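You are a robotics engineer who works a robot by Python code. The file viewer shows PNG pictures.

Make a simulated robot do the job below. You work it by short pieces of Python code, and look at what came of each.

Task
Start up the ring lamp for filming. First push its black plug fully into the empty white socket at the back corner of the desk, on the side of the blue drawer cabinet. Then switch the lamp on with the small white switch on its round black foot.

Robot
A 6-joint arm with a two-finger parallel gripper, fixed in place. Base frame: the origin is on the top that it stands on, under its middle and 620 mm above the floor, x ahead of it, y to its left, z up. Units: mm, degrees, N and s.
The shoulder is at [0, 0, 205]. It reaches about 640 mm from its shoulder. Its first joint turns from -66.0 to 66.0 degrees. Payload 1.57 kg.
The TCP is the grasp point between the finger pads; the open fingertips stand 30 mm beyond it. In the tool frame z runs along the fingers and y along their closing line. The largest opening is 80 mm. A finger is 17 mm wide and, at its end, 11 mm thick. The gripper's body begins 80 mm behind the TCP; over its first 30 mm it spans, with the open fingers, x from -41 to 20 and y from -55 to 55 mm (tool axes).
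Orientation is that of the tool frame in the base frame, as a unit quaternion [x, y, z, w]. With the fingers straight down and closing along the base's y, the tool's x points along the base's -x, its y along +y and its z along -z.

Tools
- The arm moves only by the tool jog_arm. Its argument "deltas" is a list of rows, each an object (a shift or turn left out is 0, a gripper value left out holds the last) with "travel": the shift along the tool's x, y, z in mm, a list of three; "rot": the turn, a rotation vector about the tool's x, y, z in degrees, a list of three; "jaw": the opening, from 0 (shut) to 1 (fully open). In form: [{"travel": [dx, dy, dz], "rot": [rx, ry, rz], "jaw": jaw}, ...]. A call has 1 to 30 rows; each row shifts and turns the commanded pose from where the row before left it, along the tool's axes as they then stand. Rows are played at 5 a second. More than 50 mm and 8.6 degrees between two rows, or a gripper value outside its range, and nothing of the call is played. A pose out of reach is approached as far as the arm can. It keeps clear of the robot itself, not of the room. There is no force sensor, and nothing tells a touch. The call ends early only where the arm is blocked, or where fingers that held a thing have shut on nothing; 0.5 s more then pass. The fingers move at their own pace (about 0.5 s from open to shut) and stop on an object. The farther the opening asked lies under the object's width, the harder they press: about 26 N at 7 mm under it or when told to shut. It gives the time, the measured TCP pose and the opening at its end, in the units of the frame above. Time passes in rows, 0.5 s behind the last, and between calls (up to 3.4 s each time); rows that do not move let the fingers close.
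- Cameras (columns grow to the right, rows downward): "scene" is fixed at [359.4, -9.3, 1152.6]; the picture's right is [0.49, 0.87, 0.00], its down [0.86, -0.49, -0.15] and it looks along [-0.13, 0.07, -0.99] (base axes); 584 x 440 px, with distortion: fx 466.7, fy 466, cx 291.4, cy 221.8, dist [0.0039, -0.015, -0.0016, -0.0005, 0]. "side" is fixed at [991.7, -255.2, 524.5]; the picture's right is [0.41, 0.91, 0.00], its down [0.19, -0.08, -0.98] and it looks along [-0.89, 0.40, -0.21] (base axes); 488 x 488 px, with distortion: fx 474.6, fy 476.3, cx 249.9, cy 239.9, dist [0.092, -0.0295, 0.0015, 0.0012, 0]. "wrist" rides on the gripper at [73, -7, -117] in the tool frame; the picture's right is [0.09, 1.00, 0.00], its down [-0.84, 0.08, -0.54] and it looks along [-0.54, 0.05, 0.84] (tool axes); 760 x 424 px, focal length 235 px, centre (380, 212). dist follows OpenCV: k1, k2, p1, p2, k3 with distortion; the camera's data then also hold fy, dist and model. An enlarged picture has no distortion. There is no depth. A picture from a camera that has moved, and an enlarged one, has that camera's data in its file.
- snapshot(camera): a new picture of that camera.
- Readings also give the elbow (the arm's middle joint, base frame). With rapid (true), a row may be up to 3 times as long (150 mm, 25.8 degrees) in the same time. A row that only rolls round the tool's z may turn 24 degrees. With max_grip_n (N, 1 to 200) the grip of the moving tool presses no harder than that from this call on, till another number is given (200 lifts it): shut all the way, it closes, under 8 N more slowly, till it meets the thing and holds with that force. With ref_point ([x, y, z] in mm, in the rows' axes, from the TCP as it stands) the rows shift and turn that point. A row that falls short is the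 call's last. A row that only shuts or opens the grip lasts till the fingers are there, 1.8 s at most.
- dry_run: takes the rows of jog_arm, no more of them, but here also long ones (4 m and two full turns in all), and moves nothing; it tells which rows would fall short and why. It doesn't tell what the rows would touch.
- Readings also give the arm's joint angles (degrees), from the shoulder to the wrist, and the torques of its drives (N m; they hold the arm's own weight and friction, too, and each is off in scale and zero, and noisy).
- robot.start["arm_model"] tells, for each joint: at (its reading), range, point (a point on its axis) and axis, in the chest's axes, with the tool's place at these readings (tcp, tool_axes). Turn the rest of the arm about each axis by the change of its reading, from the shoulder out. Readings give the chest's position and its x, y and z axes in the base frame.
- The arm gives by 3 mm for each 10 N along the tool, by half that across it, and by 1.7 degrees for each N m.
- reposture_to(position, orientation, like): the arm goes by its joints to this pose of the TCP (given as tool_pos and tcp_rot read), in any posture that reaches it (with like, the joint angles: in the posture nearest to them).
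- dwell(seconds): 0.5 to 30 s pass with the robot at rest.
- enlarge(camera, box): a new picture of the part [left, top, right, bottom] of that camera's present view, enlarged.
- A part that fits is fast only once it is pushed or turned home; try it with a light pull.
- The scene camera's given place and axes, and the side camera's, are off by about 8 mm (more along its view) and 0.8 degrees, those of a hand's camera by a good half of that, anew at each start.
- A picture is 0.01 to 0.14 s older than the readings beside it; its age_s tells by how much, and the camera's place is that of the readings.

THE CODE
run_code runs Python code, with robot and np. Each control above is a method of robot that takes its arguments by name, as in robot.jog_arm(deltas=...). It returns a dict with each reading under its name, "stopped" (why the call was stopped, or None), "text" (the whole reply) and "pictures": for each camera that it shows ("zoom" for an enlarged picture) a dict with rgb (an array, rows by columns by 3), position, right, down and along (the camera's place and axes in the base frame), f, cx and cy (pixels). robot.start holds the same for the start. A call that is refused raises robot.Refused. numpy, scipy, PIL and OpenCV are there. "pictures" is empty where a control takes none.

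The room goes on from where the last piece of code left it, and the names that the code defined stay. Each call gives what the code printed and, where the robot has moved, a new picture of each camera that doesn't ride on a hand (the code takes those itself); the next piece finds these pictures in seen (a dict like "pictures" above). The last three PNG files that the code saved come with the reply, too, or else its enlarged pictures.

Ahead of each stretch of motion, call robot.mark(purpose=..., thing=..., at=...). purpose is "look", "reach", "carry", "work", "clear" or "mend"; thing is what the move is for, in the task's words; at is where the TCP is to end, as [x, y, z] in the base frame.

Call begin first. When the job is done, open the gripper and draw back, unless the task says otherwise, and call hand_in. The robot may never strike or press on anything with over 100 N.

Request:
begin()

```text
The code runs in /workdir/runs/start0.
time: 0.0
tool_pos: [185.4, 47.1, 268.1]
tcp_rot: [0.0, 1.0, -0.001, 0.0]
grip_width: 79.8
joint angles: [-26.3, -6.3, 0.0, 88.4, 0.0, 97.9, 26.3]
joint torques: [-0.06, -2.38, -0.08, -2.6, -0.35, 0.02, 0.0]
elbow: [-0.0, 1.2, 433.1]
chest position: [0.8, 0.9, 205.2]
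chest axes: [[1.0, 0.0, 0.0], [0.0, 1.0, 0.0], [0.0, 0.0, 1.0]]
at 0 s; pictures: scene, side
```

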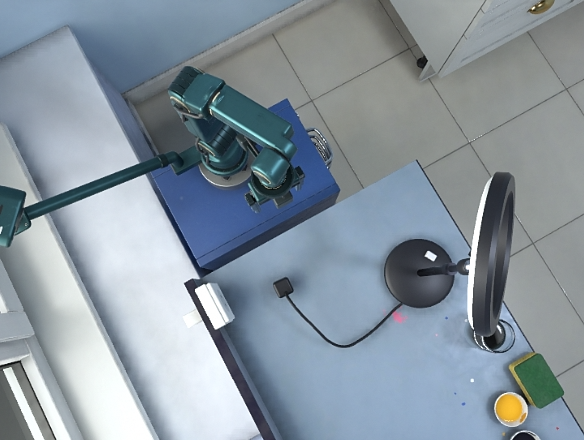

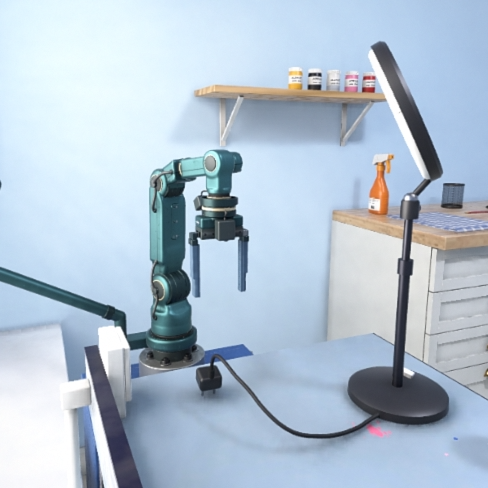

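```python
print({k:v for k,v in robot.start.items() if k!='pictures'})
for k,v in robot.start['pictures'].items():
    print(k,{a:b for a,b in v.items() if a!='rgb'})
from PIL import Image
def save(p,name):
    Image.fromarray(np.asarray(p['rgb']).astype(np.uint8)).save(name)
z1=robot.enlarge(camera='scene',box=[170,250,310,355])['pictures']['zoom']
z2=robot.enlarge(camera='side',box=[50,310,170,430])['pictures']['zoom']
z3=robot.enlarge(camera='side',box=[170,335,250,415])['pictures']['zoom']
print({a:b for a,b in z1.items() if a!='rgb'}, z1['rgb'].shape)
save(z1,'z1.png');save(z2,'z2.png');save(z3,'z3.png')
```

```text
{'stopped': None, 'text': 'time: 0.0\ntool_pos: [185.4, 47.1, 268.1]\ntcp_rot: [0.0, 1.0, -0.001, 0.0]\ngrip_width: 79.8\njoint angles: [-26.3, -6.3, 0.0, 88.4, 0.0, 97.9, 26.3]\njoint torques: [-0.06, -2.38, -0.08, -2.6, -0.35, 0.02, 0.0]\nelbow: [-0.0, 1.2, 433.1]\nchest position: [0.8, 0.9, 205.2]\nchest axes: [[1.0, 0.0, 0.0], [0.0, 1.0, 0.0], [0.0, 0.0, 1.0]]', 'time': 0.0, 'tool_pos': [185.4, 47.1, 268.1], 'tcp_rot': [0.0, 1.0, -0.001, 0.0], 'grip_width': 79.8, 'joint angles': [-26.3, -6.3, 0.0, 88.4, 0.0, 97.9, 26.3], 'joint torques': [-0.06, -2.38, -0.08, -2.6, -0.35, 0.02, 0.0], 'elbow': [-0.0, 1.2, 433.1], 'chest position': [0.8, 0.9, 205.2], 'chest axes': [[1.0, 0.0, 0.0], [0.0, 1.0, 0.0], [0.0, 0.0, 1.0]], 'arm_model': {'at': [-26.33, -6.27, 0.0, 88.4, -0.01, 97.86, 26.33], 'range': [[-64.0, 64.0], [-84.0, 118.0], [0.0, 0.0], [2.0, 147.0], [-164.0, 164.0], [-115.0, 115.0], [-172.0, 172.0]], 'point': [[0.0, 0.0, -105.0], [0.0, 0.0, 0.0], [-6.7, -3.3, 67.6], [-1.3, -0.6, 228.0], [50.7, 25.1, 259.7], [185.3, 46.6, 277.7], [185.3, 46.6, 218.7]], 'axis': [[0.0, 0.0, -1.0], [-0.4436, 0.8962, 0.0], [0.0, 0.0, 0.0], [-0.4436, 0.8962, 0.0], [0.8878,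 0.4394, 0.1368], [-0.4436, 0.8962, -0.0001], [0.0001, -0.0001, -1.0]], 'slides': [False, False, False, False, False, False, False], 'tcp': [185.3, 46.6, 63.7], 'tool_axes': [[-1.0, -0.0001, -0.0001], [-0.0001, 1.0, -0.0001], [0.0001, -0.0001, -1.0]]}}
scene {'position': array([ 359.4,   -9.3, 1152.6]), 'right': array([0.4926, 0.8703, 0.    ]), 'down': array([ 0.861 , -0.4873, -0.1457]), 'along': array([-0.1268,  0.0718, -0.9893]), 'f': 466.7, 'cx': 291.4, 'cy': 221.8, 'fy': 466.0, 'dist': array([ 0.0039, -0.015 , -0.0016, -0.0005,  0.    ]), 'model': 'radial', 'age_s': 0.079}
wrist {'position': array([112. ,  40.9, 386.1]), 'right': array([-9.230e-02,  9.957e-01, -2.000e-04]), 'down': array([0.8365, 0.0776, 0.5424]), 'along': array([ 0.5401,  0.0499, -0.8401]), 'f': 235.2, 'cx': 380.0, 'cy': 212.0, 'age_s': 0.021}
side {'position': array([ 991.7, -255.2,  524.5]), 'right': array([0.4093, 0.9124, 0.    ]), 'down': array([ 0.1886, -0.0846, -0.9784]), 'along': array([-0.8927,  0.4005, -0.2067]), 'f': 474.6, 'cx': 249.9, 'cy': 239.9, 'fy': 476.3, 'dist': array([ 0.092 , -0.0295,  0.0015,  0.0012,  0.    ]), 'model': 'radial', 'age_s': 0.078}
{'position': array([ 359.4,   -9.3, 1152.6]), 'right': array([0.4926, 0.8703, 0.    ]), 'down': array([ 0.861 , -0.4873, -0.1457]), 'along': array([-0.1268,  0.0718, -0.9893]), 'f': 1946.1, 'cx': 506.1, 'cy': -116.0, 'age_s': 0.079} (443, 584, 3)
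at 0 s; pictures: z1.png, z2.png, z3.png
```

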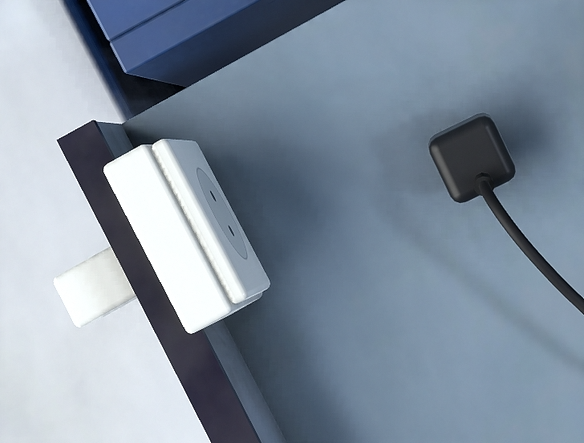

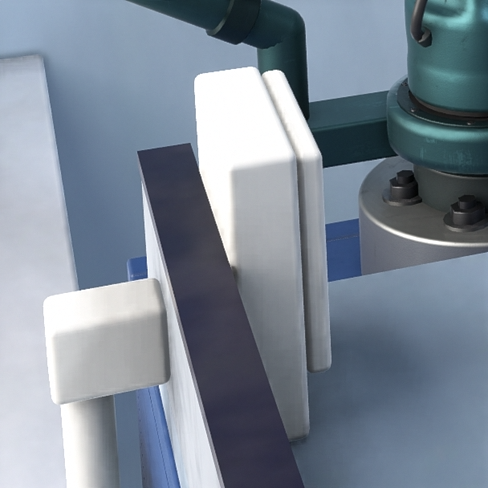

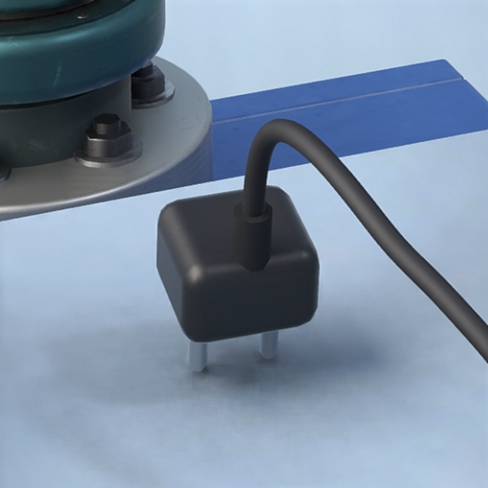

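```python
za=robot.enlarge(camera='scene',box=[255,262,315,312])['pictures']['zoom']
zb=robot.enlarge(camera='scene',box=[180,272,260,336])['pictures']['zoom']
w0=robot.snapshot(camera='wrist')['pictures']['wrist']
for z in (za,zb,z2,z3): print({a:b for a,b in z.items() if a in('f','cx','cy')}, z['rgb'].shape)
save(za,'z1.png');save(zb,'z2.png');save(w0,'z3.png')
```

```text
{'f': 4121.1, 'cx': 348.5, 'cy': -355.5} (443, 584, 3)
{'f': 3219.8, 'cx': 784.5, 'cy': -347.2} (443, 584, 3)
{'f': 1960.5, 'cx': 812.9, 'cy': -282.3} (488, 488, 3)
{'f': 2913.7, 'cx': 487.4, 'cy': -573.6} (488, 488, 3)
at 0 s; pictures: z1.png, z2.png, z3.png
```

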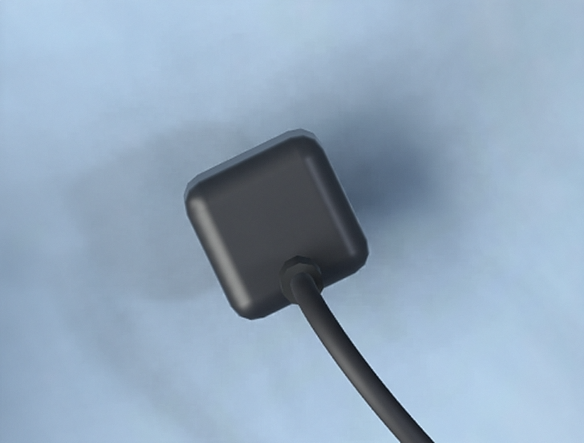

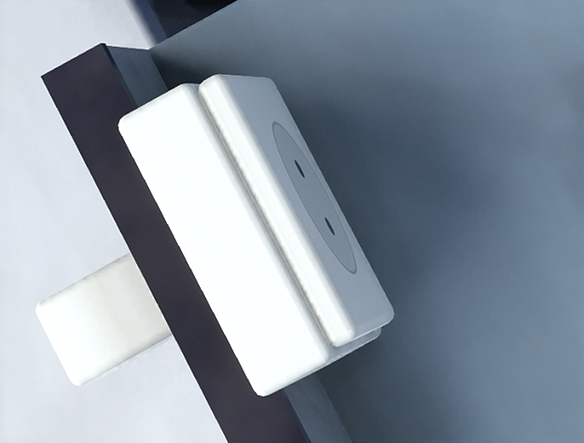

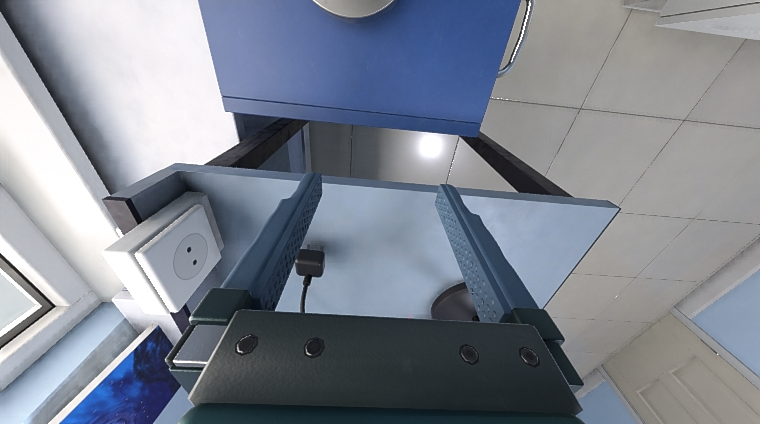

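```python
wa=robot.enlarge(camera='wrist',box=[275,230,345,300])['pictures']['zoom']
wb=robot.enlarge(camera='wrist',box=[95,180,245,330])['pictures']['zoom']
zc=robot.enlarge(camera='scene',box=[375,225,475,315])['pictures']['zoom']
for z in (wa,wb,zc): print({a:b for a,b in z.items() if a!='rgb'}, z['rgb'].shape)
save(wa,'z1.png');save(wb,'z2.png');save(zc,'z3.png')
```

```text
{'position': array([112. ,  40.9, 386.1]), 'right': array([-9.230e-02,  9.957e-01, -2.000e-04]), 'down': array([0.8365, 0.0776, 0.5424]), 'along': array([ 0.5401,  0.0499, -0.8401]), 'f': 1424.5, 'cx': 804.0, 'cy': -109.0, 'age_s': 0.021} (424, 760, 3)
{'position': array([112. ,  40.9, 386.1]), 'right': array([-9.230e-02,  9.957e-01, -2.000e-04]), 'down': array([0.8365, 0.0776, 0.5424]), 'along': array([ 0.5401,  0.0499, -0.8401]), 'f': 664.7, 'cx': 973.6, 'cy': 90.5, 'age_s': 0.021} (424, 760, 3)
{'position': array([ 359.4,   -9.3, 1152.6]), 'right': array([0.4926, 0.8703, 0.    ]), 'down': array([ 0.861 , -0.4873, -0.1457]), 'along': array([-0.1268,  0.0718, -0.9893]), 'f': 2288.3, 'cx': -363.6, 'cy': -16.0, 'age_s': 0.079} (443, 584, 3)
at 0 s; pictures: z1.png, z2.png, z3.png
```

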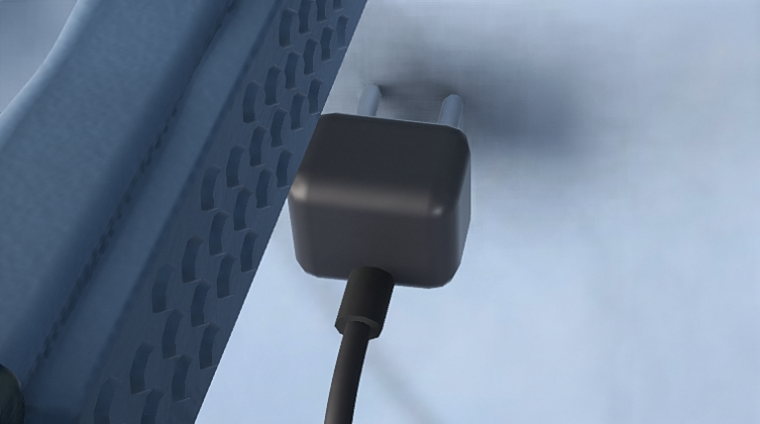

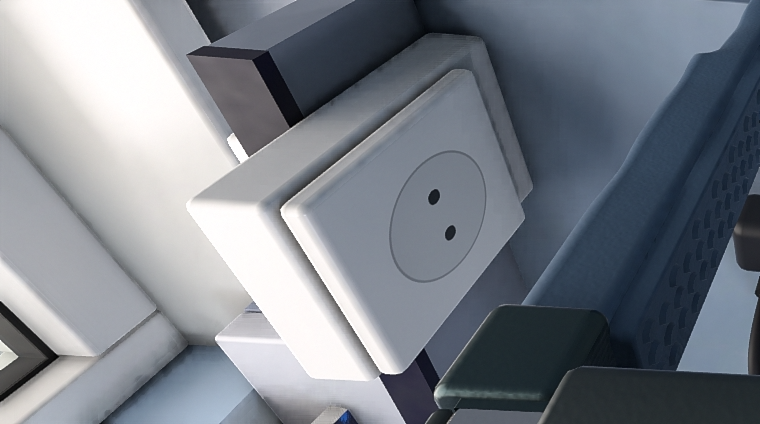

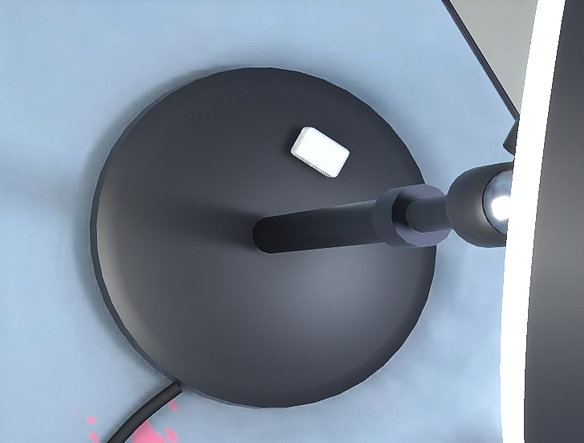

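```python
import cv2
from scipy.spatial.transform import Rotation as Rot
def ray(p,u,v):
    if 'dist' in p and p['dist'] is not None:
        K=np.array([[p['f'],0,p['cx']],[0,p.get('fy',p['f']),p['cy']],[0,0,1]])
        x,y=cv2.undistortPoints(np.array([[[u,v]]],float),K,np.array(p['dist'],float))[0,0]
    else:
        x=(u-p['cx'])/p['f'];y=(v-p['cy'])/p['f']
    d=np.array(p['along'])+x*np.array(p['right'])+y*np.array(p['down'])
    return np.array(p['position'],float),d/np.linalg.norm(d)
def proj(p,X):
    d=np.array(X,float)-p['position']
    z=d@p['along'];x=d@p['right']/z;y=d@p['down']/z
    if 'dist' in p:
        k1,k2,p1,p2,k3=p['dist'];r2=x*x+y*y;s=1+k1*r2+k2*r2*r2
        x,y=x*s+2*p1*x*y+p2*(r2+2*x*x),y*s+p1*(r2+2*y*y)+2*p2*x*y
    return np.array([p['cx']+p['f']*x,p['cy']+p.get('fy',p['f'])*y]).T
def tri(*obs):
    A=np.zeros((3,3));b=np.zeros(3);rs=[ray(*o) for o in obs]
    for o,d in rs:
        M=np.eye(3)-np.outer(d,d);A+=M;b+=M@o
    X=np.linalg.solve(A,b)
    return X.round(1),[round(float(np.linalg.norm(np.cross(X-o,d))),1) for o,d in rs]
def onz(p,u,v,z):
    o,d=ray(p,u,v);return (o+d*(z-o[2])/d[2]).round(1)
S0=robot.start['pictures']['scene'];D0=robot.start['pictures']['side']
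print('pinA',tri((z3,199,370),(wa,372,88)))
print('pinB',tri((z3,268,358),(wa,453,98)))
print('boot top',tri((z3,253,210),(wa,359,326),(za,300,277)))
print('hole1',tri((zb,299,168),(wb,433.5,197)))
print('hole2',tri((zb,329.5,226),(wb,450,233)))
print('plate top near',tri((zb,217,76),(wb,296,209),(z2,283,71)))
print('plate top far',tri((zb,353,338),(wb,398,373),(z2,321,155)))
print('plate bot far',tri((zb,394,317),(wb,524,215),(z2,330,368)))
print('plate bot near',tri((zb,271,80),(wb,469,70)))
print('board corner',tri((zb,41,76),(wb,188,53),(z2,137,150)))
print('board corner2',tri((zb,105,44),(wb,252,55),(z2,190,144)))
print('desk corner',tri((S0,417,160),(w0,621,208),(D0,373,333)))
zd=robot.enlarge(camera='side',box=[340,335,460,435])['pictures']['zoom']
ze=robot.enlarge(camera='side',box=[385,350,435,400])['pictures']['zoom']
zf=robot.enlarge(camera='side',box=[170,190,290,310])['pictures']['zoom']
save(zd,'z1.png');save(ze,'z2.png');save(zf,'z3.png')
```

```text
pinA (array([338.5, -41.2, 132. ]), [2.1, 2.1])
pinB (array([339.8, -22.7, 131.9]), [2.2, 2.2])
boot top (array([357.8, -28.7, 184. ]), [5.7, 1.5, 6.8])
hole1 (array([ 298.1, -140.7,  200.4]), [2.8, 2.8])
hole2 (array([ 317.2, -141.1,  199.9]), [2.9, 2.9])
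plate top near (array([ 267.4, -146.9,  238. ]), [5.5, 1.1, 4.7])
plate top far (array([ 349.6, -147.8,  237.5]), [5.4, 1.0, 4.5])
plate bot far (array([ 348.7, -147.4,  156.2]), [7.0, 1.3, 5.8])
plate bot near (array([ 267.3, -141.5,  161.5]), [3.8, 3.8])
board corner (array([ 238.6, -197.8,  202.4]), [6.3, 0.4, 6.4])
board corner2 (array([ 238.7, -178. ,  201.4]), [7.2, 0.8, 6.5])
desk corner (array([242.4, 371.8, 127.8]), [10.1, 4.2, 8.0])
at 0 s; pictures: z1.png, z2.png, z3.png
```

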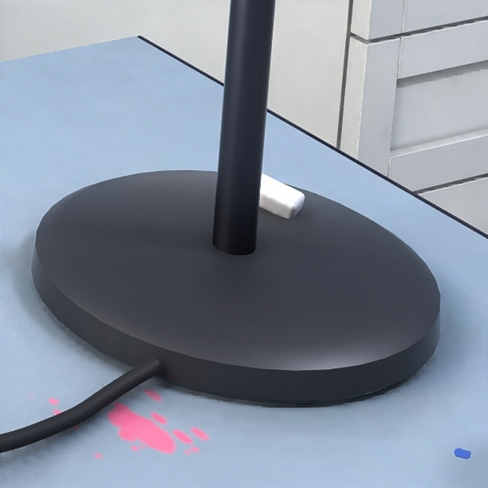

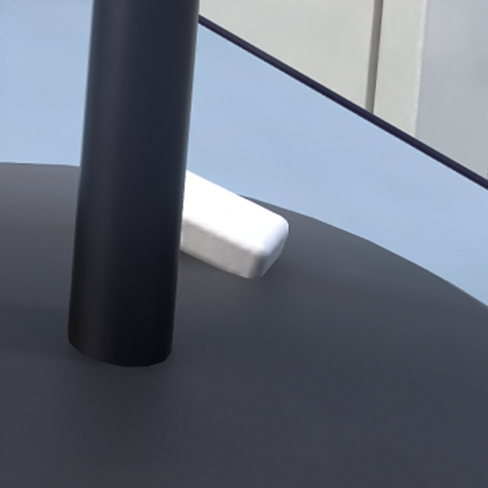

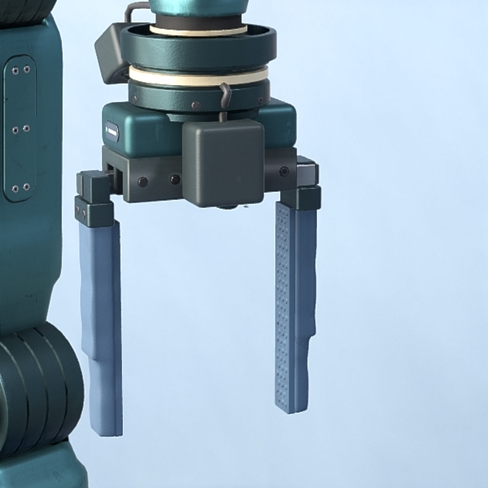

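```python
from scipy.optimize import least_squares
am=robot.start['arm_model']
AT=np.array(am['at']);PT=np.array(am['point'])+[0,0,205.];AX=np.array(am['axis']);RG=np.array(am['range'])
TCP0=np.array(am['tcp'])+[0,0,205.];R0=np.array(am['tool_axes']).T
def fk(q,all=False):
    R=np.eye(3);t=np.zeros(3);pts=[]
    for i in range(7):
        pts.append(R@PT[i]+t)
        if i==2: continue
        Ri=Rot.from_rotvec(AX[i]/np.linalg.norm(AX[i])*np.radians(q[i]-AT[i])).as_matrix()
        ti=PT[i]-Ri@PT[i]
        t=R@ti+t;R=R@Ri
    if all: return R@TCP0+t,R@R0,pts
    return R@TCP0+t,R@R0
IDX=[0,1,3,4,5,6]
def ik(p,R,q0):
    def res(x):
        q=np.zeros(7);q[IDX]=x
        pp,RR=fk(q)
        return np.r_[pp-p,200*Rot.from_matrix(RR@R.T).as_rotvec()]
    s=least_squares(res,np.clip(np.array(q0,float)[IDX],RG[IDX,0]+.01,RG[IDX,1]-.01),bounds=(RG[IDX,0],RG[IDX,1]))
    q=np.zeros(7);q[IDX]=s.x
    return q,np.linalg.norm(s.fun)
def Rgrasp(phi,yaw=0):
    f=np.radians(phi)
    z=np.array([np.sin(f),0,-np.cos(f)]);y=np.array([0,1.,0]);x=np.cross(y,z)
    return Rot.from_euler('z',yaw,degrees=True).as_matrix()@np.c_[x,y,z]
def Rins(phi):
    f=np.radians(phi)
    z=np.array([0,-np.cos(f),-np.sin(f)]);y=np.array([-1.,0,0]);x=np.cross(y,z)
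    return np.c_[x,y,z]
from scipy.spatial.transform import Slerp
np.set_printoptions(suppress=True,precision=2,linewidth=150)
for phi in (0,20,30,45):
    Rg=Rgrasp(phi);pg=np.array([342,-32,162.])-Rg[:,2]*20
    Ri=Rins(phi);pi=np.array([308,-128,200.])-Ri[:,2]*20
    q,e=ik(pg,Rg,AT);print(phi,'grasp',q,round(e,2))
    sl=Slerp([0,1],Rot.from_matrix([Rg,Ri]))
    for s in np.linspace(0,1,21)[1:]:
        q,e=ik(pg+(pi-pg)*s+[0,0,50*np.sin(np.pi*s)],sl(s).as_matrix(),q)
        if round(s*20)%4==0: print('   ',round(s,2),q,round(e,2))
print('lamp centre',onz(zc,263,237,145),'cord exit',tri((zc,181,386),(zd,160,367)),'switch',onz(zc,320,152,160), 'pole foot',tri((zc,270,235),(zd,235,245)))
zg=robot.enlarge(camera='scene',box=[260,255,420,375])['pictures']['zoom']
zh=robot.enlarge(camera='side',box=[190,300,390,480])['pictures']['zoom']
save(zg,'z1.png');save(zh,'z2.png')
```

```text
0 grasp [-1.41 34.31  0.   57.63 -0.   88.05  1.41] 0.0
    0.2 [ -7.64  48.87   0.    27.92 -15.61 115.   -11.76] 8.33
    0.4 [-13.53  47.74   0.    38.63 -32.56 115.   -25.13] 20.16
    0.6 [-17.15  50.78   0.    47.84 -47.44 115.   -36.76] 7.74
    0.8 [-20.14  47.04   0.    76.96 -58.01 106.37 -34.46] 0.0
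    1.0 [-21.31  46.88   0.   105.63 -70.91  99.66 -25.86] 0.0
20 grasp [-1.84 12.04  0.   96.91 -0.81 51.06  2.24] 0.0
    0.2 [ -5.73  21.43   0.    72.86 -11.1   79.44  -8.9 ] 0.0
    0.4 [-10.27  31.7    0.    55.27 -22.96  98.71 -24.37] 0.0
    0.6 [-14.5   35.3    0.    58.9  -36.01 102.13 -37.45] 0.0
    0.8 [-17.98  33.74   0.    79.68 -48.31  95.42 -41.98] 0.0
    1.0 [-19.98  33.76   0.   103.08 -62.07  88.29 -40.01] 0.0
30 grasp [ -2.14   4.18   0.   112.58  -1.95  33.26   3.49] 0.0
    0.2 [-4.12 11.16  0.   89.23 -9.41 63.3  -9.98] 0.0
    0.4 [ -7.83  20.58   0.    70.68 -18.77  84.76 -25.01] 0.0
    0.6 [-11.82  26.75   0.    66.84 -30.28  93.32 -39.2 ] 0.0
    0.8 [-15.34  27.97   0.    80.01 -42.49  90.36 -47.26] 0.0
    1.0 [-17.7   28.69   0.    99.82 -56.06  83.95 -48.55] 0.0
45 grasp [ -0.46  -3.83   0.   138.73 -31.52   0.25  31.84] 0.89
    0.2 [ -0.18  -0.67   0.   109.13  -3.77  40.19 -16.37] 0.0
    0.4 [ -1.92   7.72   0.    87.87 -10.54  65.81 -31.7 ] 0.0
    0.6 [ -5.4   16.18   0.    76.05 -20.09  80.74 -46.18] 0.0
    0.8 [ -9.14  21.12   0.    78.91 -31.57  83.88 -57.54] 0.0
    1.0 [-12.26  23.66   0.    92.26 -44.57  79.97 -63.18] 0.0
lamp centre [462.9 247.5 145. ] cord exit (array([497.3, 178.1, 136.3]), [7.1, 7.1]) switch [442.4 284.5 160. ] pole foot (array([459.1, 243.3, 149.8]), [7.0, 7.0])
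at 0 s; pictures: z1.png, z2.png
```

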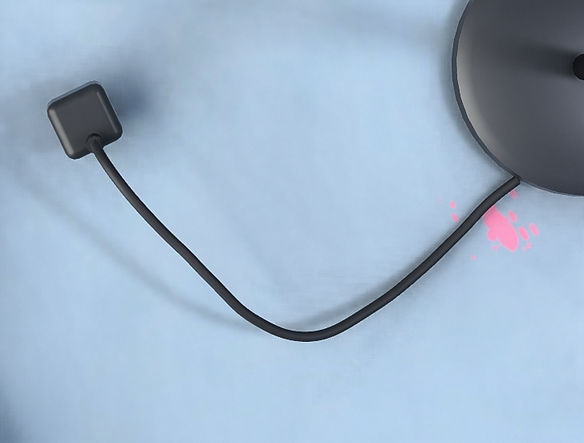

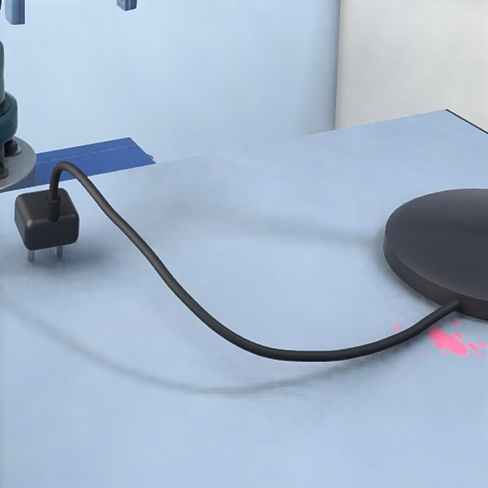

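```python
wf=robot.enlarge(camera='wrist',box=[280,150,490,267])['pictures']['zoom']
zi=robot.enlarge(camera='scene',box=[225,140,325,215])['pictures']['zoom']
zj=robot.enlarge(camera='side',box=[180,240,260,320])['pictures']['zoom']
save(wf,'z1.png');save(zi,'z2.png');save(zj,'z3.png')
Rt=Rot.from_quat(robot.start['tcp_rot']).as_matrix();pt=np.array(robot.start['tool_pos'])
for s in(-1,1):
  for x in(-8.5,8.5):
    for y in (39.9,50.9):
        P=pt+Rt@[x,s*y,30]
        print(x,s*y,proj(wf,P).round(1),proj(zi,P).round(1),proj(zj,P).round(1))
print(Rt.T@(w0['position']-pt),Rt.T@w0['right'],Rt.T@w0['down'],Rt.T@w0['along'])
```

```text
-8.5 -39.9 [152.  151.5] [190.  429.5] [138.  356.1]
-8.5 -50.9 [ 95.2 147. ] [161.6 445.2] [103.2 360.9]
8.5 -39.9 [148.2  70.5] [165.9 386.6] [120.3 339.6]
8.5 -50.9 [88.1 65.4] [137.5 402.3] [ 86.  344.3]
-8.5 39.9 [552.7 183.7] [394.2 316.2] [380.5 322.5]
-8.5 50.9 [606.4 188. ] [422.2 300.7] [412.6 318.1]
8.5 39.9 [571.7 106.5] [369.8 273.9] [359.5 307.2]
8.5 50.9 [628.4 111.4] [397.7 258.5] [391.1 302.9]
[  73.4    -6.44 -117.99] [ 0.09  1.   -0.  ] [-0.84  0.08 -0.54] [-0.54  0.05  0.84]
at 0 s; pictures: z1.png, z2.png, z3.png
```

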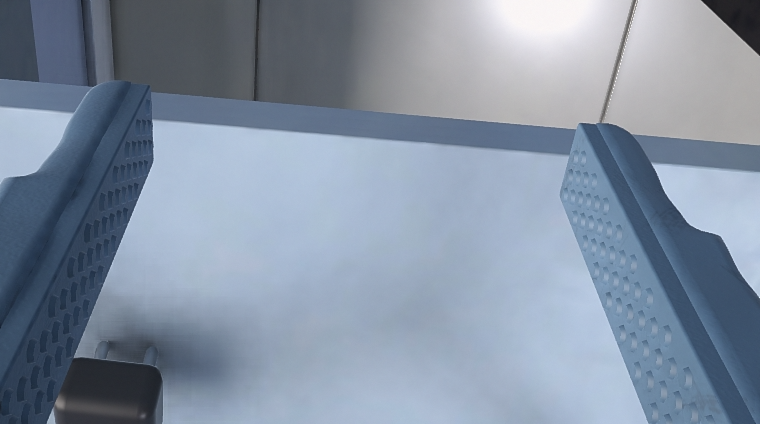

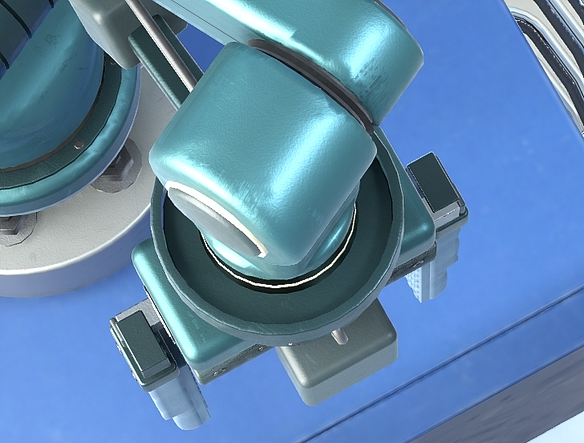

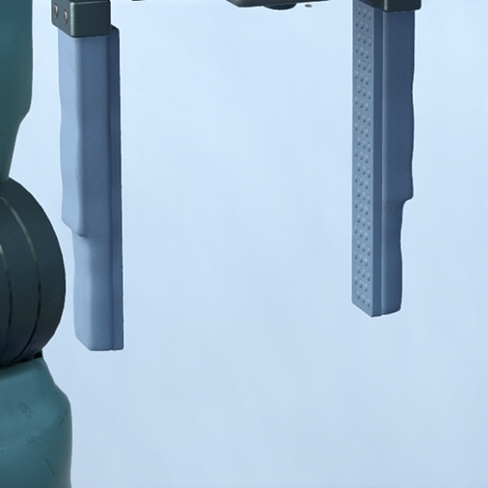

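```python
def camname(p):
    if np.allclose(p['position'],S0['position']): return 'scene'
    if np.allclose(p['position'],D0['position']): return 'side'
    return 'wrist'
CORR={'scene':np.zeros(6),'side':np.zeros(6),'wrist':np.zeros(6)}
def fix(p,corr=None,extra=None):
    c=(corr or CORR)[camname(p)]
    if extra is not None: c=c+extra
    M=np.c_[p['right'],p['down'],p['along']]
    U,_,Vt=np.linalg.svd(M);M=U@Vt
    q=dict(p);q['position']=p['position']+M@c[:3]
    M2=M@Rot.from_rotvec(np.radians(c[3:])).as_matrix()
    q['right'],q['down'],q['along']=M2.T
    return q
OBS={
'pinA':[(z3,199,369,3),(wa,372,89,3)],
'pinB':[(z3,268,357,3),(wa,453,99,3)],
'boot':[(z3,253,210,3),(wa,359,326,3),(za,300,279,4)],
'h1':[(zb,299,168,1.5),(wb,433.5,197,1)],
'h2':[(zb,329.5,226,1.5),(wb,450,233,1)],
'bc1':[(zb,41,76,1.5),(wb,188,53,1),(z2,137,150,1.5)],
'bc2':[(zb,105,44,1.5),(wb,252,55,1),(z2,190,144,1.5)],
'dc':[(S0,416.5,160,1),(w0,621,208,1),(zd,138,36,2)],
'cordexit':[(zc,181,386,3),(zd,160,367,3)],
}
def fingerobs(r,lst):
    R=Rot.from_quat(r['tcp_rot']).as_matrix();p=np.array(r['tool_pos'])
    return [(pic,p,R,sx,sy*r['grip_width']/2,u,v,s) for pic,sx,sy,u,v,s in lst]
st=dict(robot.start);st['tool_pos']=[185.3,46.8,268.5];st['tcp_rot']=[0,1,0,0]
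FOBS=fingerobs(st,[(wf,-1,-1,153.5,160,2),(wf,1,-1,150,85,2),(wf,-1,1,560,192,2),(wf,1,1,579,123,2),
 (zj,-1,-1,123,349,2),(zj,-1,1,372,317,2),(zj,1,1,352,302,2),(zi,-1,-1,210,419,3),(zi,-1,1,419,303,3)])
def BA(OBS,FOBS,extra=None,verbose=True):
    names=list(OBS)
    X0=[tri(*[(fix(o[0]),o[1],o[2]) for o in OBS[n]])[0] for n in names]
    def unpack(x):
        c={'scene':x[:6],'side':x[6:12],'wrist':x[12:18]}
        return c,x[18],x[19],dict(zip(names,x[20:].reshape(-1,3)))
    def res(x):
        c,hw,zt,P=unpack(x)
        r=[c['scene']/[5,5,8,.5,.5,.5],c['side']/[5,5,8,.5,.5,.5],c['wrist']/[3,3,4,.3,.3,.3],[(hw-8)/1,(zt-30)/.7]]
        for n in names:
            for pic,u,v,s in OBS[n]: r.append((proj(fix(pic,c),P[n])-[u,v])/s)
        for pic,p,R,sx,y,u,v,s in FOBS: r.append((proj(fix(pic,c),p+R@[sx*hw,y,zt])-[u,v])/s)
        if extra: r.append(extra(P))
        return np.concatenate(r)
    s=least_squares(res,np.r_[CORR['scene'],CORR['side'],CORR['wrist'],8,30,np.ravel(X0)])
    c,hw,zt,P=unpack(s.x)
    sd=np.sqrt(np.diag(np.linalg.inv(s.jac.T@s.jac)))
    if verbose:
        print('cost',s.cost*2,len(s.fun)-len(s.x));print(c,hw,zt)
        for i,n in enumerate(names): print(n,P[n],'+-',sd[20+3*i:23+3*i],[(proj(fix(o[0],c),P[n])-o[1:3]).round(1).tolist() for o in OBS[n]])
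        print([(proj(fix(pic,c),p+R@[sx*hw,y,zt])-[u,v]).round(1).tolist() for pic,p,R,sx,y,u,v,s in FOBS])
    return c,P
ex=lambda P:[(P['h1'][2]-P['h2'][2])/.3,(P['pinA'][2]-P['pinB'][2])/.3,(P['pinA'][2]-1-P['dc'][2])/1.5,(P['bc1'][2]-P['bc2'][2])/.3]
CORR,P=BA(OBS,FOBS,ex)
```

```text
cost 28.565414878659464 39
{'scene': array([ 0.94,  0.49, 11.9 , -0.13, -0.61, -0.05]), 'side': array([ 0.47,  1.53, 10.31, -0.04,  0.08, -0.4 ]), 'wrist': array([-1.71, -2.36,  1.04, -0.07,  0.21,  0.05])} 7.7358120134037005 29.766583751238652
pinA [336.95 -39.01 131.56] +- [1.27 0.88 1.16] [[-1.7, 0.3], [1.5, 0.3]]
pinB [338.33 -20.64 131.56] +- [1.26 0.86 1.16] [[-0.9, 0.0], [0.7, 0.3]]
boot [356.24 -30.49 183.1 ] +- [1.13 0.78 1.16] [[-0.5, -0.9], [0.5, -0.7], [0.6, 1.7]]
h1 [ 297.27 -145.83  196.14] +- [0.95 0.98 1.19] [[1.0, 0.3], [-0.4, -0.4]]
h2 [ 316.13 -145.96  196.12] +- [1.01 1.   1.19] [[0.9, 0.0], [-0.4, -0.2]]
bc1 [ 237.61 -198.16  200.05] +- [0.9  1.12 1.12] [[1.5, 0.6], [-0.5, -0.7], [0.5, 1.6]]
bc2 [ 237.34 -178.6   199.89] +- [0.86 1.03 1.11] [[-3.2, -1.4], [0.7, 1.2], [0.4, -0.7]]
dc [240.92 362.68 130.14] +- [1.4  1.69 1.43] [[-1.2, 0.2], [0.7, 0.6], [-0.0, 0.9]]
cordexit [494.54 172.22 138.46] +- [1.89 1.69 2.14] [[-1.3, -0.0], [1.1, -0.2]]
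[[0.6, -0.4], [0.8, 0.7], [-0.4, 0.1], [-1.5, -1.2], [2.0, -0.3], [-1.4, -0.9], [-0.7, -0.1], [1.8, -0.3], [-0.2, 1.0]]
at 0 s; pictures: none, as the robot has not moved
```

```python
from PIL import ImageDraw
from scipy.spatial import ConvexHull
def sil_res(pic,pts,c,R,h,r):
    f=fix(pic)
    C=np.array([c+R@(np.array([a,b,d])*(h-r)) for a in(-1,1) for b in(-1,1) for d in(-1,1)])
    out=[]
    for u,v in pts:
        o,d=ray(f,u,v)
        ol=R.T@(o-c);dl=R.T@d
        t0=-ol@dl;ts=t0+np.linspace(-35,35,281)
        Q=np.abs(ol+ts[:,None]*dl)-(h-r)
        sd=np.linalg.norm(np.maximum(Q,0),axis=1)+np.minimum(Q.max(1),0)
        out.append(sd.min()-r)
    return np.array(out)
sil=[(za,[(184,198),(187,186),(196,177),(240,154),(288,131),(303,128),(316,135),(340,185),(367,243),(369,256),(363,268),(335,283),(270,313),(250,319),(238,313),(212,265),(188,215)]),
(z3,[(157,235),(160,212),(172,201),(210,194),(272,186),(286,192),(303,225),(319,262),(319,290),(316,312),(306,323),(250,333),(198,342),(184,334),(170,300),(158,265)]),
(wa,[(330,113),(390,119),(450,126),(464,133),(470,152),(471,200),(468,232),(459,272),(445,286),(420,287),(320,277),(300,266),(294,240),(290,205)])]
def plugres(x):
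    c=x[:3];R=Rot.from_rotvec(np.radians(x[3:6])).as_matrix();h=x[6:9];r=x[9]
    rr=[sil_res(p,pts,c+np.r_[x[10+2*i]*fix(p)['right']+x[11+2*i]*fix(p)['down']],R,h,r)/.3 for i,(p,pts) in enumerate(sil)]
    return np.r_[np.concatenate(rr),x[10:]/.5]
s=least_squares(plugres,[343,-30,161,0,10,-4,17,17,12,4,0,0,0,0,0,0],diff_step=None)
print(s.x,s.cost*2,len(s.fun))
PC=s.x[:3];PR=Rot.from_rotvec(np.radians(s.x[3:6])).as_matrix();PH=s.x[6:9];Pr=s.x[9]
print(PR, Rot.from_matrix(PR).as_euler('ZYX',degrees=True))
for n in('pinA','pinB','boot'): print(n,PR.T@(P[n]-PC))
# cord
cs=[(97,148),(112,178),(140,212),(185,256),(230,302),(265,328),(305,338),(345,324),(400,287),(450,240),(485,205),(518,181)]
cd=np.array([(54,197),(55,175),(64,165),(80,176),(110,212),(150,255),(175,288),(215,325),(260,350),(310,357),(360,350),(410,332),(457,305)],float)
cdd=np.concatenate([np.linspace(cd[i],cd[i+1],20) for i in range(len(cd)-1)])
pts=[P['boot']]
fg,fh=fix(zg),fix(zh)
for u,v in cs:
    c=[tri((fg,u,v),(fh,a,b)) for a,b in cdd]
    c=[k for k in c if 128<k[0][2]<230]
    k=min(c,key=lambda k:k[1][0]);pts.append(k[0]);print(k)
print('len',np.linalg.norm(np.diff(pts,axis=0),axis=1).sum(), np.linalg.norm(P['cordexit']-[307,-146+36,196-12]))
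```

```text
[341.76 -29.62 161.73   0.1    8.82  -3.75  17.56  17.46  11.24   5.24   0.13  -0.11  -0.04   0.09  -0.12   0.05] 8.855653231541089 53
[[ 0.99  0.07  0.15]
 [-0.07  1.   -0.01]
 [-0.15 -0.    0.99]] [-3.77  8.82 -0.19]
pinA [  0.49  -9.59 -30.49]
pinB [  0.66   8.83 -30.4 ]
boot [11.06  0.   23.34]
(array([359.2, -30.6, 187. ]), [0.0, 0.0])
(array([377. , -30.6, 213.6]), [0.0, 0.0])
(array([400.1, -26.4, 212.5]), [0.0, 0.0])
(array([433.1, -16.8, 199.1]), [0.2, 0.2])
(array([467.2,  -8. , 187.8]), [0.1, 0.1])
(array([490.3,   2.1, 175.4]), [0.2, 0.2])
(array([507.5,  18.9, 163.8]), [0.0, 0.0])
(array([513.5,  42.8, 152.9]), [0.1, 0.1])
(array([512.8,  81.2, 143.2]), [0.3, 0.3])
(array([504.9, 120.2, 137.4]), [0.1, 0.1])
(array([498. , 148.3, 136.2]), [0.1, 0.1])
(array([494.8, 171. , 138.9]), [0.6, 0.6])
len 347.8805432336632 341.89315911759144
at 0 s; pictures: none, as the robot has not moved
```

```python
CMD=[np.array([185.3,46.8,268.5]),Rot.from_quat([0,1,0,0]).as_matrix()]
def rows_for(poses,jaws=None):
    p,R=CMD;rows=[]
    for i,(pn,Rn) in enumerate(poses):
        r={'travel':[float(a) for a in R.T@(pn-p)],'rot':[float(a) for a in np.degrees(Rot.from_matrix(R.T@Rn).as_rotvec())]}
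        if jaws is not None and jaws[i] is not None: r['jaw']=float(jaws[i])
        rows.append(r);p,R=pn,Rn
    return rows
def ease(n):
    t=np.linspace(0,1,n+1)[1:];return t*t*(3-2*t)
def bez(ctrl,s):
    c=np.array(ctrl,float)
    while len(c)>1: c=c[:-1]*(1-s)+c[1:]*s
    return c[0]
def path(p,R,n,via=(),rot_span=(0,1)):
    sl=Slerp([0,1],Rot.from_matrix([CMD[1],R]))
    out=[]
    for t,s in zip(np.linspace(0,1,n+1)[1:],ease(n)):
        a=np.clip((t-rot_span[0])/(rot_span[1]-rot_span[0]),0,1);a=a*a*(3-2*a)
        out.append((bez([CMD[0],*via,p],s),sl(a).as_matrix()))
    return out
LOG=[]
def play(poses,jaws=None,**kw):
    r=robot.jog_arm(deltas=rows_for(poses,jaws),**kw)
    CMD[0],CMD[1]=poses[-1][0].copy(),poses[-1][1].copy()
    LOG.append(r)
    print(r['text']);Rm=Rot.from_quat(r['tcp_rot']).as_matrix()
    print('stopped',r['stopped'],'cmd',CMD[0],'err',np.array(r['tool_pos'])-CMD[0],np.degrees(Rot.from_matrix(Rm@CMD[1].T).as_rotvec()),'fk',fk(r['joint angles'])[0])
    return r
PHI=35
def grasp_pose(PC,PR,d=5.5):
    Rg=PR@Rgrasp(PHI)
    return PC-Rg[:,2]*(30-d),Rg
pg,Rg=grasp_pose(PC,PR)
print(pg,Rg)
pre=pg-Rg[:,2]*40
poses=path(pre,Rg,10,via=[pre-Rg[:,2]*35])
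print(robot.dry_run(deltas=rows_for(poses))['text'])
robot.mark(purpose='reach',thing='black plug',at=[float(a) for a in pg])
r1=play(poses,jaws=[None]*4+[0.72]*6)
w1=robot.snapshot(camera='wrist')['pictures']['wrist']
def zoom(cam,X,half,base=None):
    base=base or {'scene':S0,'side':D0}.get(cam) or robot.snapshot(camera='wrist')['pictures']['wrist']
    u,v=proj(fix(base),X);H,W=base['rgb'].shape[:2]
    hw=half*W/H
    b=[int(max(0,u-hw)),int(max(0,v-half)),int(min(W,u+hw)),int(min(H,v+half))]
    return robot.enlarge(camera=cam,box=b)['pictures']['zoom']
w1p=zoom('wrist',PC,50,w1);w1s=zoom('wrist',(P['h1']+P['h2'])/2,90,w1)
save(w1,'z1.png');save(w1p,'z2.png');save(w1s,'z3.png')
```

```text
[330.98 -28.84 183.72] [[-0.9   0.07  0.44]
 [ 0.06  1.   -0.03]
 [-0.44 -0.   -0.9 ]]
every row is in reach
time: 2.6
tool_pos: [314.6, -28.2, 219.9]
tcp_rot: [0.031, 0.973, -0.009, 0.226]
grip_width: 58.1
joint angles: [-5.1, -0.2, 0.0, 104.1, -5.4, 50.3, 11.4]
joint torques: [-0.32, -3.76, 0.03, -2.87, -0.47, -0.49, 0.03]
elbow: [20.9, 4.9, 436.2]
joints allow a turn about the tool's z of: [160.0, -180.0]
chest position: [0.8, 0.9, 205.2]
chest axes: [[1.0, 0.0, 0.0], [0.0, 1.0, 0.0], [0.0, 0.0, 1.0]]
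stopped None cmd [313.38 -27.57 219.61] err [ 1.22 -0.63  0.29] [-0.01  0.02  0.05] fk [313.79 -27.91 219.94]
at 3 s; pictures: scene, side, z1.png, z2.png, z3.png
```

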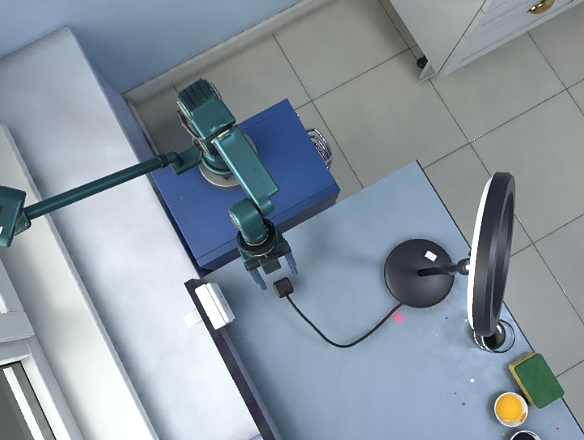

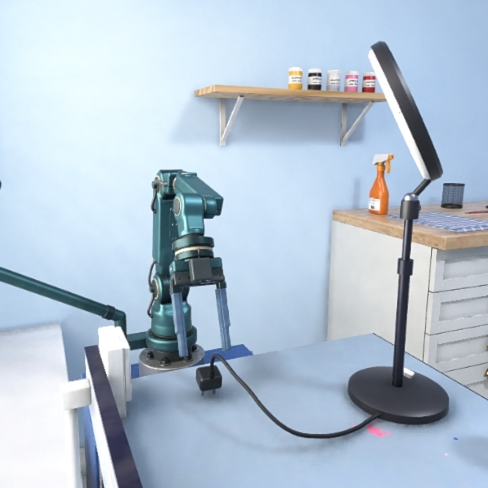

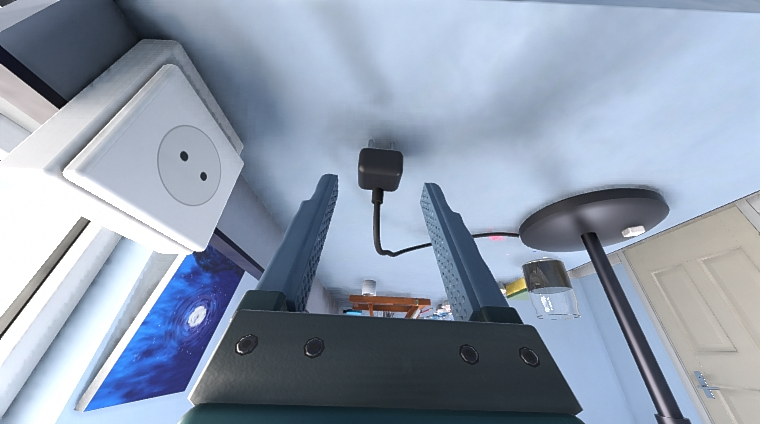

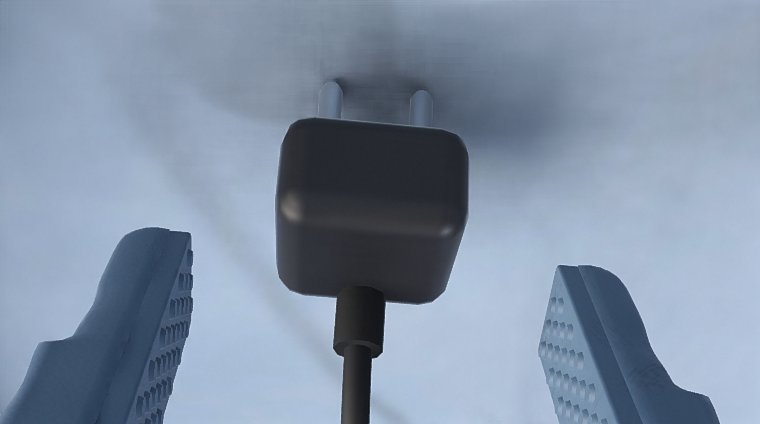

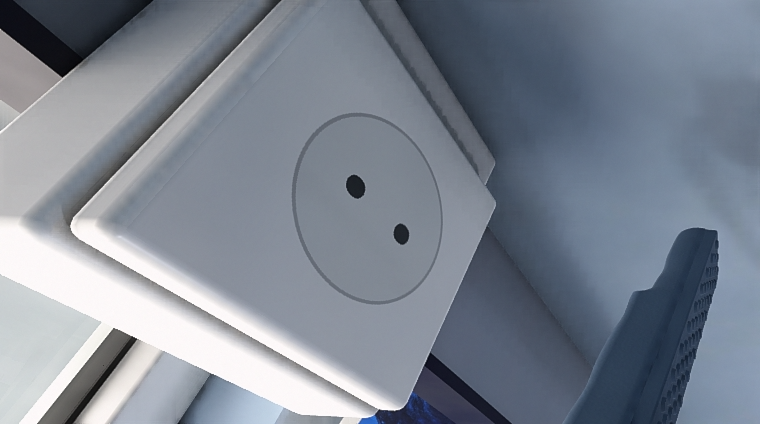

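```python
for r,w in((robot.start,w0),(r1,w1)):
    pf,Rf=fk(r['joint angles']);Rm=Rot.from_quat(r['tcp_rot']).as_matrix()
    print(Rf.T@(w['position']-pf),Rm.T@(w['position']-r['tool_pos']), (Rf.T@np.c_[w['right'],w['down'],w['along']]).round(4).T.tolist())
print(proj(fix(w1s),P['h1']),proj(fix(w1s),P['h2']),proj(fix(w1p),P['pinA']),proj(fix(w1p),P['pinB']),proj(fix(w1p),P['boot']))
w1sw=robot.enlarge(camera='wrist',box=[580,200,680,256])['pictures']['zoom']
s1=zoom('scene',CMD[0]+Rg[:,2]*40,36);d1=zoom('side',CMD[0]+Rg[:,2]*45,42)
save(w1sw,'z1.png');save(s1,'z2.png');save(d1,'z3.png')
for sy in(-1,1):
  for sx in(-1,1):
    X=CMD[0]+CMD[1]@[sx*7.7,sy*29,29.8]
    print(sx,sy,proj(fix(w1p),X),proj(fix(s1),X),proj(fix(d1),X))
```

```text
[  73.16   -5.55 -117.3 ] [  73.4    -6.44 -117.99] [[0.0922, 0.9957, 0.0002], [-0.8364, 0.0775, -0.5425], [-0.5402, 0.0499, 0.84]]
[  74.89   -7.71 -117.85] [  75.77   -7.11 -118.18] [[0.0922, 0.9957, 0.0001], [-0.8368, 0.0775, -0.5421], [-0.5396, 0.0499, 0.8403]]
[356.13 186.5 ] [402.87 235.13] [341.11  83.96] [430.24  93.09] [370.36 347.72]
-1 -1 [205.76 324.88] [218.08 268.03] [138.38 205.67]
1 -1 [206.08 240.19] [201.55 230.15] [126.81 207.52]
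-1 1 [548.78 352.09] [376.82 191.32] [349.89 174.11]
1 1 [566.85 270.39] [358.91 154.27] [334.71 176.51]
at 3 s; pictures: z1.png, z2.png, z3.png
```

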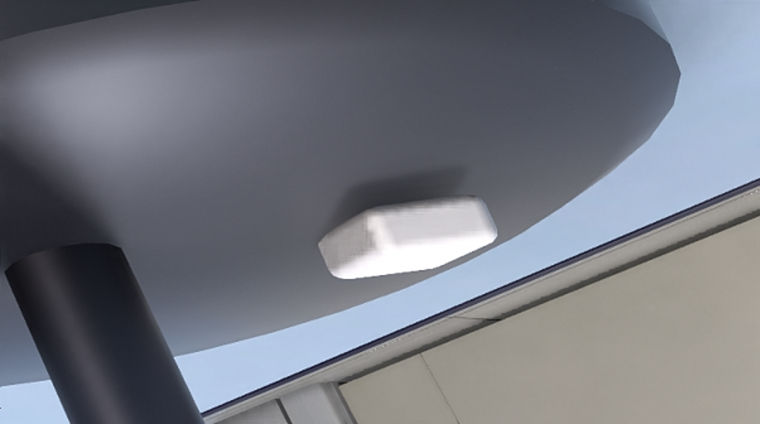

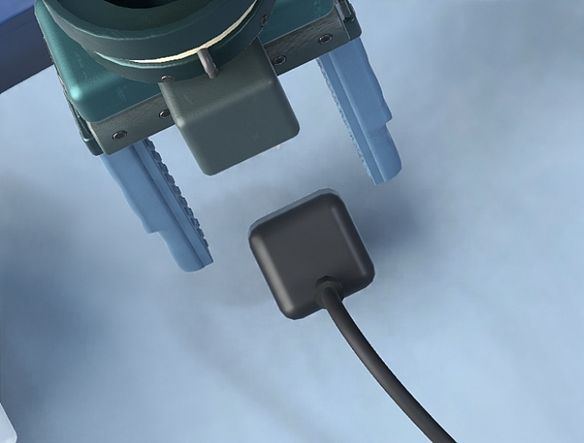

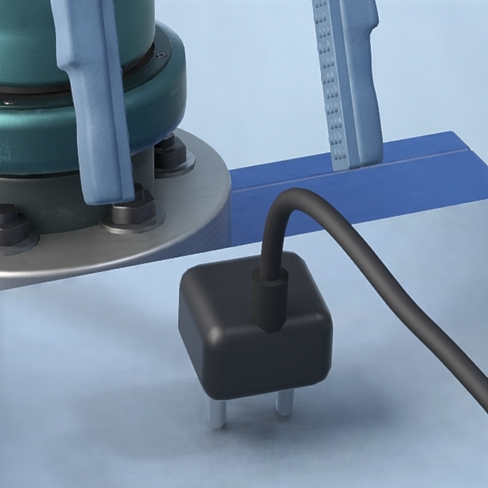

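```python
MT=np.array([73.,-7,-117]);MR=np.array([[0.0922,0.9957,0.0001],[-0.8366,0.0775,-0.5423],[-0.5399,0.0499,0.8402]]).T
def best(r):
    pf,Rf=fk(r['joint angles'])
    return 0.8*pf+0.2*np.array(r['tool_pos']),Rf
def rebase(r,*pics):
    p,R=best(r)
    for w in pics:
        w['position']=p+R@MT;w['right'],w['down'],w['along']=(R@MR).T
def fingerobs(r,lst):
    p,R=best(r)
    return [(pic,p,R,sx,sy*r['grip_width']/2,u,v,s) for pic,sx,sy,u,v,s in lst]
rebase(robot.start,w0,wa,wb,wf);rebase(r1,w1,w1p,w1s,w1sw)
def blob(p,u,v,rad=14):
    g=np.asarray(p['rgb']).astype(float).mean(2);u=int(u);v=int(v)
    a=g[v-rad:v+rad+1,u-rad:u+rad+1];lo,hi=a.min(),np.median(np.r_[a[0],a[-1],a[:,0],a[:,-1]])
    w=np.clip((hi-a)/(hi-lo)-.25,0,.5);Y,X=np.mgrid[-rad:rad+1,-rad:rad+1]
    return u+(w*X).sum()/w.sum()+.5,v+(w*Y).sum()/w.sum()+.5
OBS['h1']=[(zb,*blob(zb,299,168),1.5),(wb,*blob(wb,433,197),.8),(w1s,*blob(w1s,355,186,17),.8)]
OBS['h2']=[(zb,*blob(zb,329,226),1.5),(wb,*blob(wb,450,233),.8),(w1s,*blob(w1s,401,234,17),.8)]
print([o[1:3] for o in OBS['h1']+OBS['h2']])
OBS['pinA'].append((w1p,331,85,3));OBS['pinB'].append((w1p,421,94,3));OBS['boot'].append((w1p,358,349,3))
FOBS=fingerobs(robot.start,[(wf,-1,-1,153.5,160,2),(wf,1,-1,150,85,2),(wf,-1,1,560,192,2),(wf,1,1,579,123,2),
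 (zj,-1,-1,123,349,2),(zj,-1,1,372,317,2),(zj,1,1,352,302,2),(zi,-1,-1,210,419,3),(zi,-1,1,419,303,3)])
FOBS+=fingerobs(r1,[(w1p,1,-1,190,233,2),(w1p,1,1,557,265,2),(w1p,-1,1,539,345,3),(s1,-1,-1,213,262,2),(s1,-1,1,376,185,2),(d1,-1,-1,134,201,2),(d1,-1,1,349,169,2),(d1,1,1,333,171,2)])
CORR,P=BA(OBS,FOBS,ex)
sil=sil[:3]+[(w1p,[(305,118),(370,123),(440,128),(460,137),(468,158),(469,195),(466,222),(457,256),(446,289),(431,302),(400,303),(320,296),(291,291),(277,272),(276,230),(277,190),(281,147),(291,125)])]
s=least_squares(plugres,[343,-30,161,0,10,-4,17,17,12,4]+[0]*8)
print(s.x,s.cost*2,len(s.fun))
PC=s.x[:3];PR=Rot.from_rotvec(np.radians(s.x[3:6])).as_matrix();PH=s.x[6:9];Pr=s.x[9]
print(Rot.from_matrix(PR).as_euler('ZYX',degrees=True))
for n in('pinA','pinB','boot'): print(n,PR.T@(P[n]-PC))
print(grasp_pose(PC,PR))
```

```text
[(np.float64(300.74529188363806), np.float64(167.8165890137426)), (np.float64(434.1078769517595), np.float64(197.03171754835702)), (np.float64(355.6538217004302), np.float64(186.6622785625947)), (np.float64(330.32722470207625), np.float64(225.7483721692125)), (np.float64(450.3719497559805), np.float64(232.88288396405045)), (np.float64(401.4328272357599), np.float64(234.15865482217887))]
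cost 60.407258832655344 65
{'scene': array([ 0.94,  0.53,  5.38, -0.19, -0.59, -0.4 ]), 'side': array([ 3.52,  2.18,  4.48,  0.13, -0.13, -0.52]), 'wrist': array([-1.2 , -2.09, -1.51, -0.34,  0.43, -0.29])} 7.739406915155371 28.438554651445205
pinA [339.48 -39.31 132.48] +- [0.77 0.46 0.79] [[-1.1, 0.6], [-0.9, 0.7], [1.7, -0.5]]
pinB [340.7  -20.72 132.48] +- [0.77 0.45 0.79] [[0.1, 0.2], [-1.3, 0.5], [1.1, -0.4]]
boot [358.82 -30.69 184.34] +- [0.72 0.39 0.75] [[0.4, -1.4], [-2.2, -0.4], [0.6, 3.3], [2.2, -1.4]]
h1 [ 300.22 -146.33  197.22] +- [0.53 0.54 0.71] [[1.4, 0.7], [0.5, 0.3], [-0.6, -0.2]]
h2 [ 319.05 -146.47  197.19] +- [0.58 0.53 0.7 ] [[1.6, 0.3], [0.2, 0.1], [-0.5, -0.1]]
bc1 [ 240.11 -199.81  200.98] +- [0.54 0.64 0.87] [[1.4, 0.4], [-0.4, -0.6], [0.2, 1.7]]
bc2 [ 239.71 -180.14  200.81] +- [0.52 0.59 0.86] [[-3.3, -1.7], [0.7, 1.4], [0.3, -0.6]]
dc [239.66 364.76 131.21] +- [1.03 1.37 1.29] [[-1.1, -0.2], [0.7, 0.8], [-0.2, 1.1]]
cordexit [496.28 173.91 139.22] +- [1.38 1.38 1.77] [[-2.2, -0.1], [1.8, -0.3]]
[[1.6, -2.0], [2.4, -0.5], [-1.6, 0.7], [-2.2, 0.1], [2.6, -1.6], [-2.0, -1.1], [-0.9, -0.2], [1.7, -4.2], [-0.8, -1.1], [3.3, -0.9], [-1.7, 0.0], [-2.1, 2.2], [1.3, 0.1], [-2.9, 1.9], [2.2, -1.0], [-2.0, 0.8], [-0.9, 1.4]]
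[344.19 -29.83 162.81   0.     8.65  -3.32  17.67  17.55  11.38   5.38   0.12  -0.37  -0.22   0.13   0.42  -0.    -0.48   0.23] 15.270757164181353 73
[-3.34  8.64 -0.25]
pinA [  0.45  -9.6  -30.65]
pinB [  0.58   9.03 -30.55]
boot [11.25 -0.1  23.48]
(array([333.34, -29.11, 184.76]), array([[-0.89,  0.06,  0.44],
       [ 0.05,  1.  , -0.03],
       [-0.44, -0.  , -0.9 ]]))
at 3 s; pictures: none, as the robot has not moved
```

```python
pg,Rg=grasp_pose(PC+[-0.5,0,-0.2],PR)
r2=play(path(pg,Rg,5),jaws=[None,None,0.62,0.62,0.62])
def snap(r):
    w=robot.snapshot(camera='wrist')['pictures']['wrist'];rebase(r,w);return w
def wz(r,w,X,half):
    z=zoom('wrist',X,half,w);rebase(r,z);return z
w2=snap(r2);w2p=wz(r2,w2,PC,55);w2s=wz(r2,w2,(P['h1']+P['h2'])/2,70)
s2=zoom('scene',PC,36);d2=zoom('side',PC,40)
save(w2p,'z1.png');save(s2,'z2.png');save(d2,'z3.png')
```

```text
time: 4.0
tool_pos: [332.8, -29.3, 184.3]
tcp_rot: [0.028, 0.974, -0.009, 0.227]
grip_width: 49.9
joint angles: [-4.2, 6.2, 0.0, 106.9, -5.4, 41.0, 10.8]
joint torques: [0.47, -3.45, -0.02, -3.06, -0.37, -0.51, -0.04]
elbow: [48.0, 5.7, 428.1]
joints allow a turn about the tool's z of: [160.0, -180.0]
chest position: [0.8, 0.9, 205.2]
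chest axes: [[1.0, 0.0, 0.0], [0.0, 1.0, 0.0], [0.0, 0.0, 1.0]]
stopped None cmd [332.84 -29.11 184.56] err [-0.04 -0.19 -0.26] [-0.02  0.11 -0.05] fk [332.96 -29.11 185.25]
at 4 s; pictures: scene, side, z1.png, z2.png, z3.png
```

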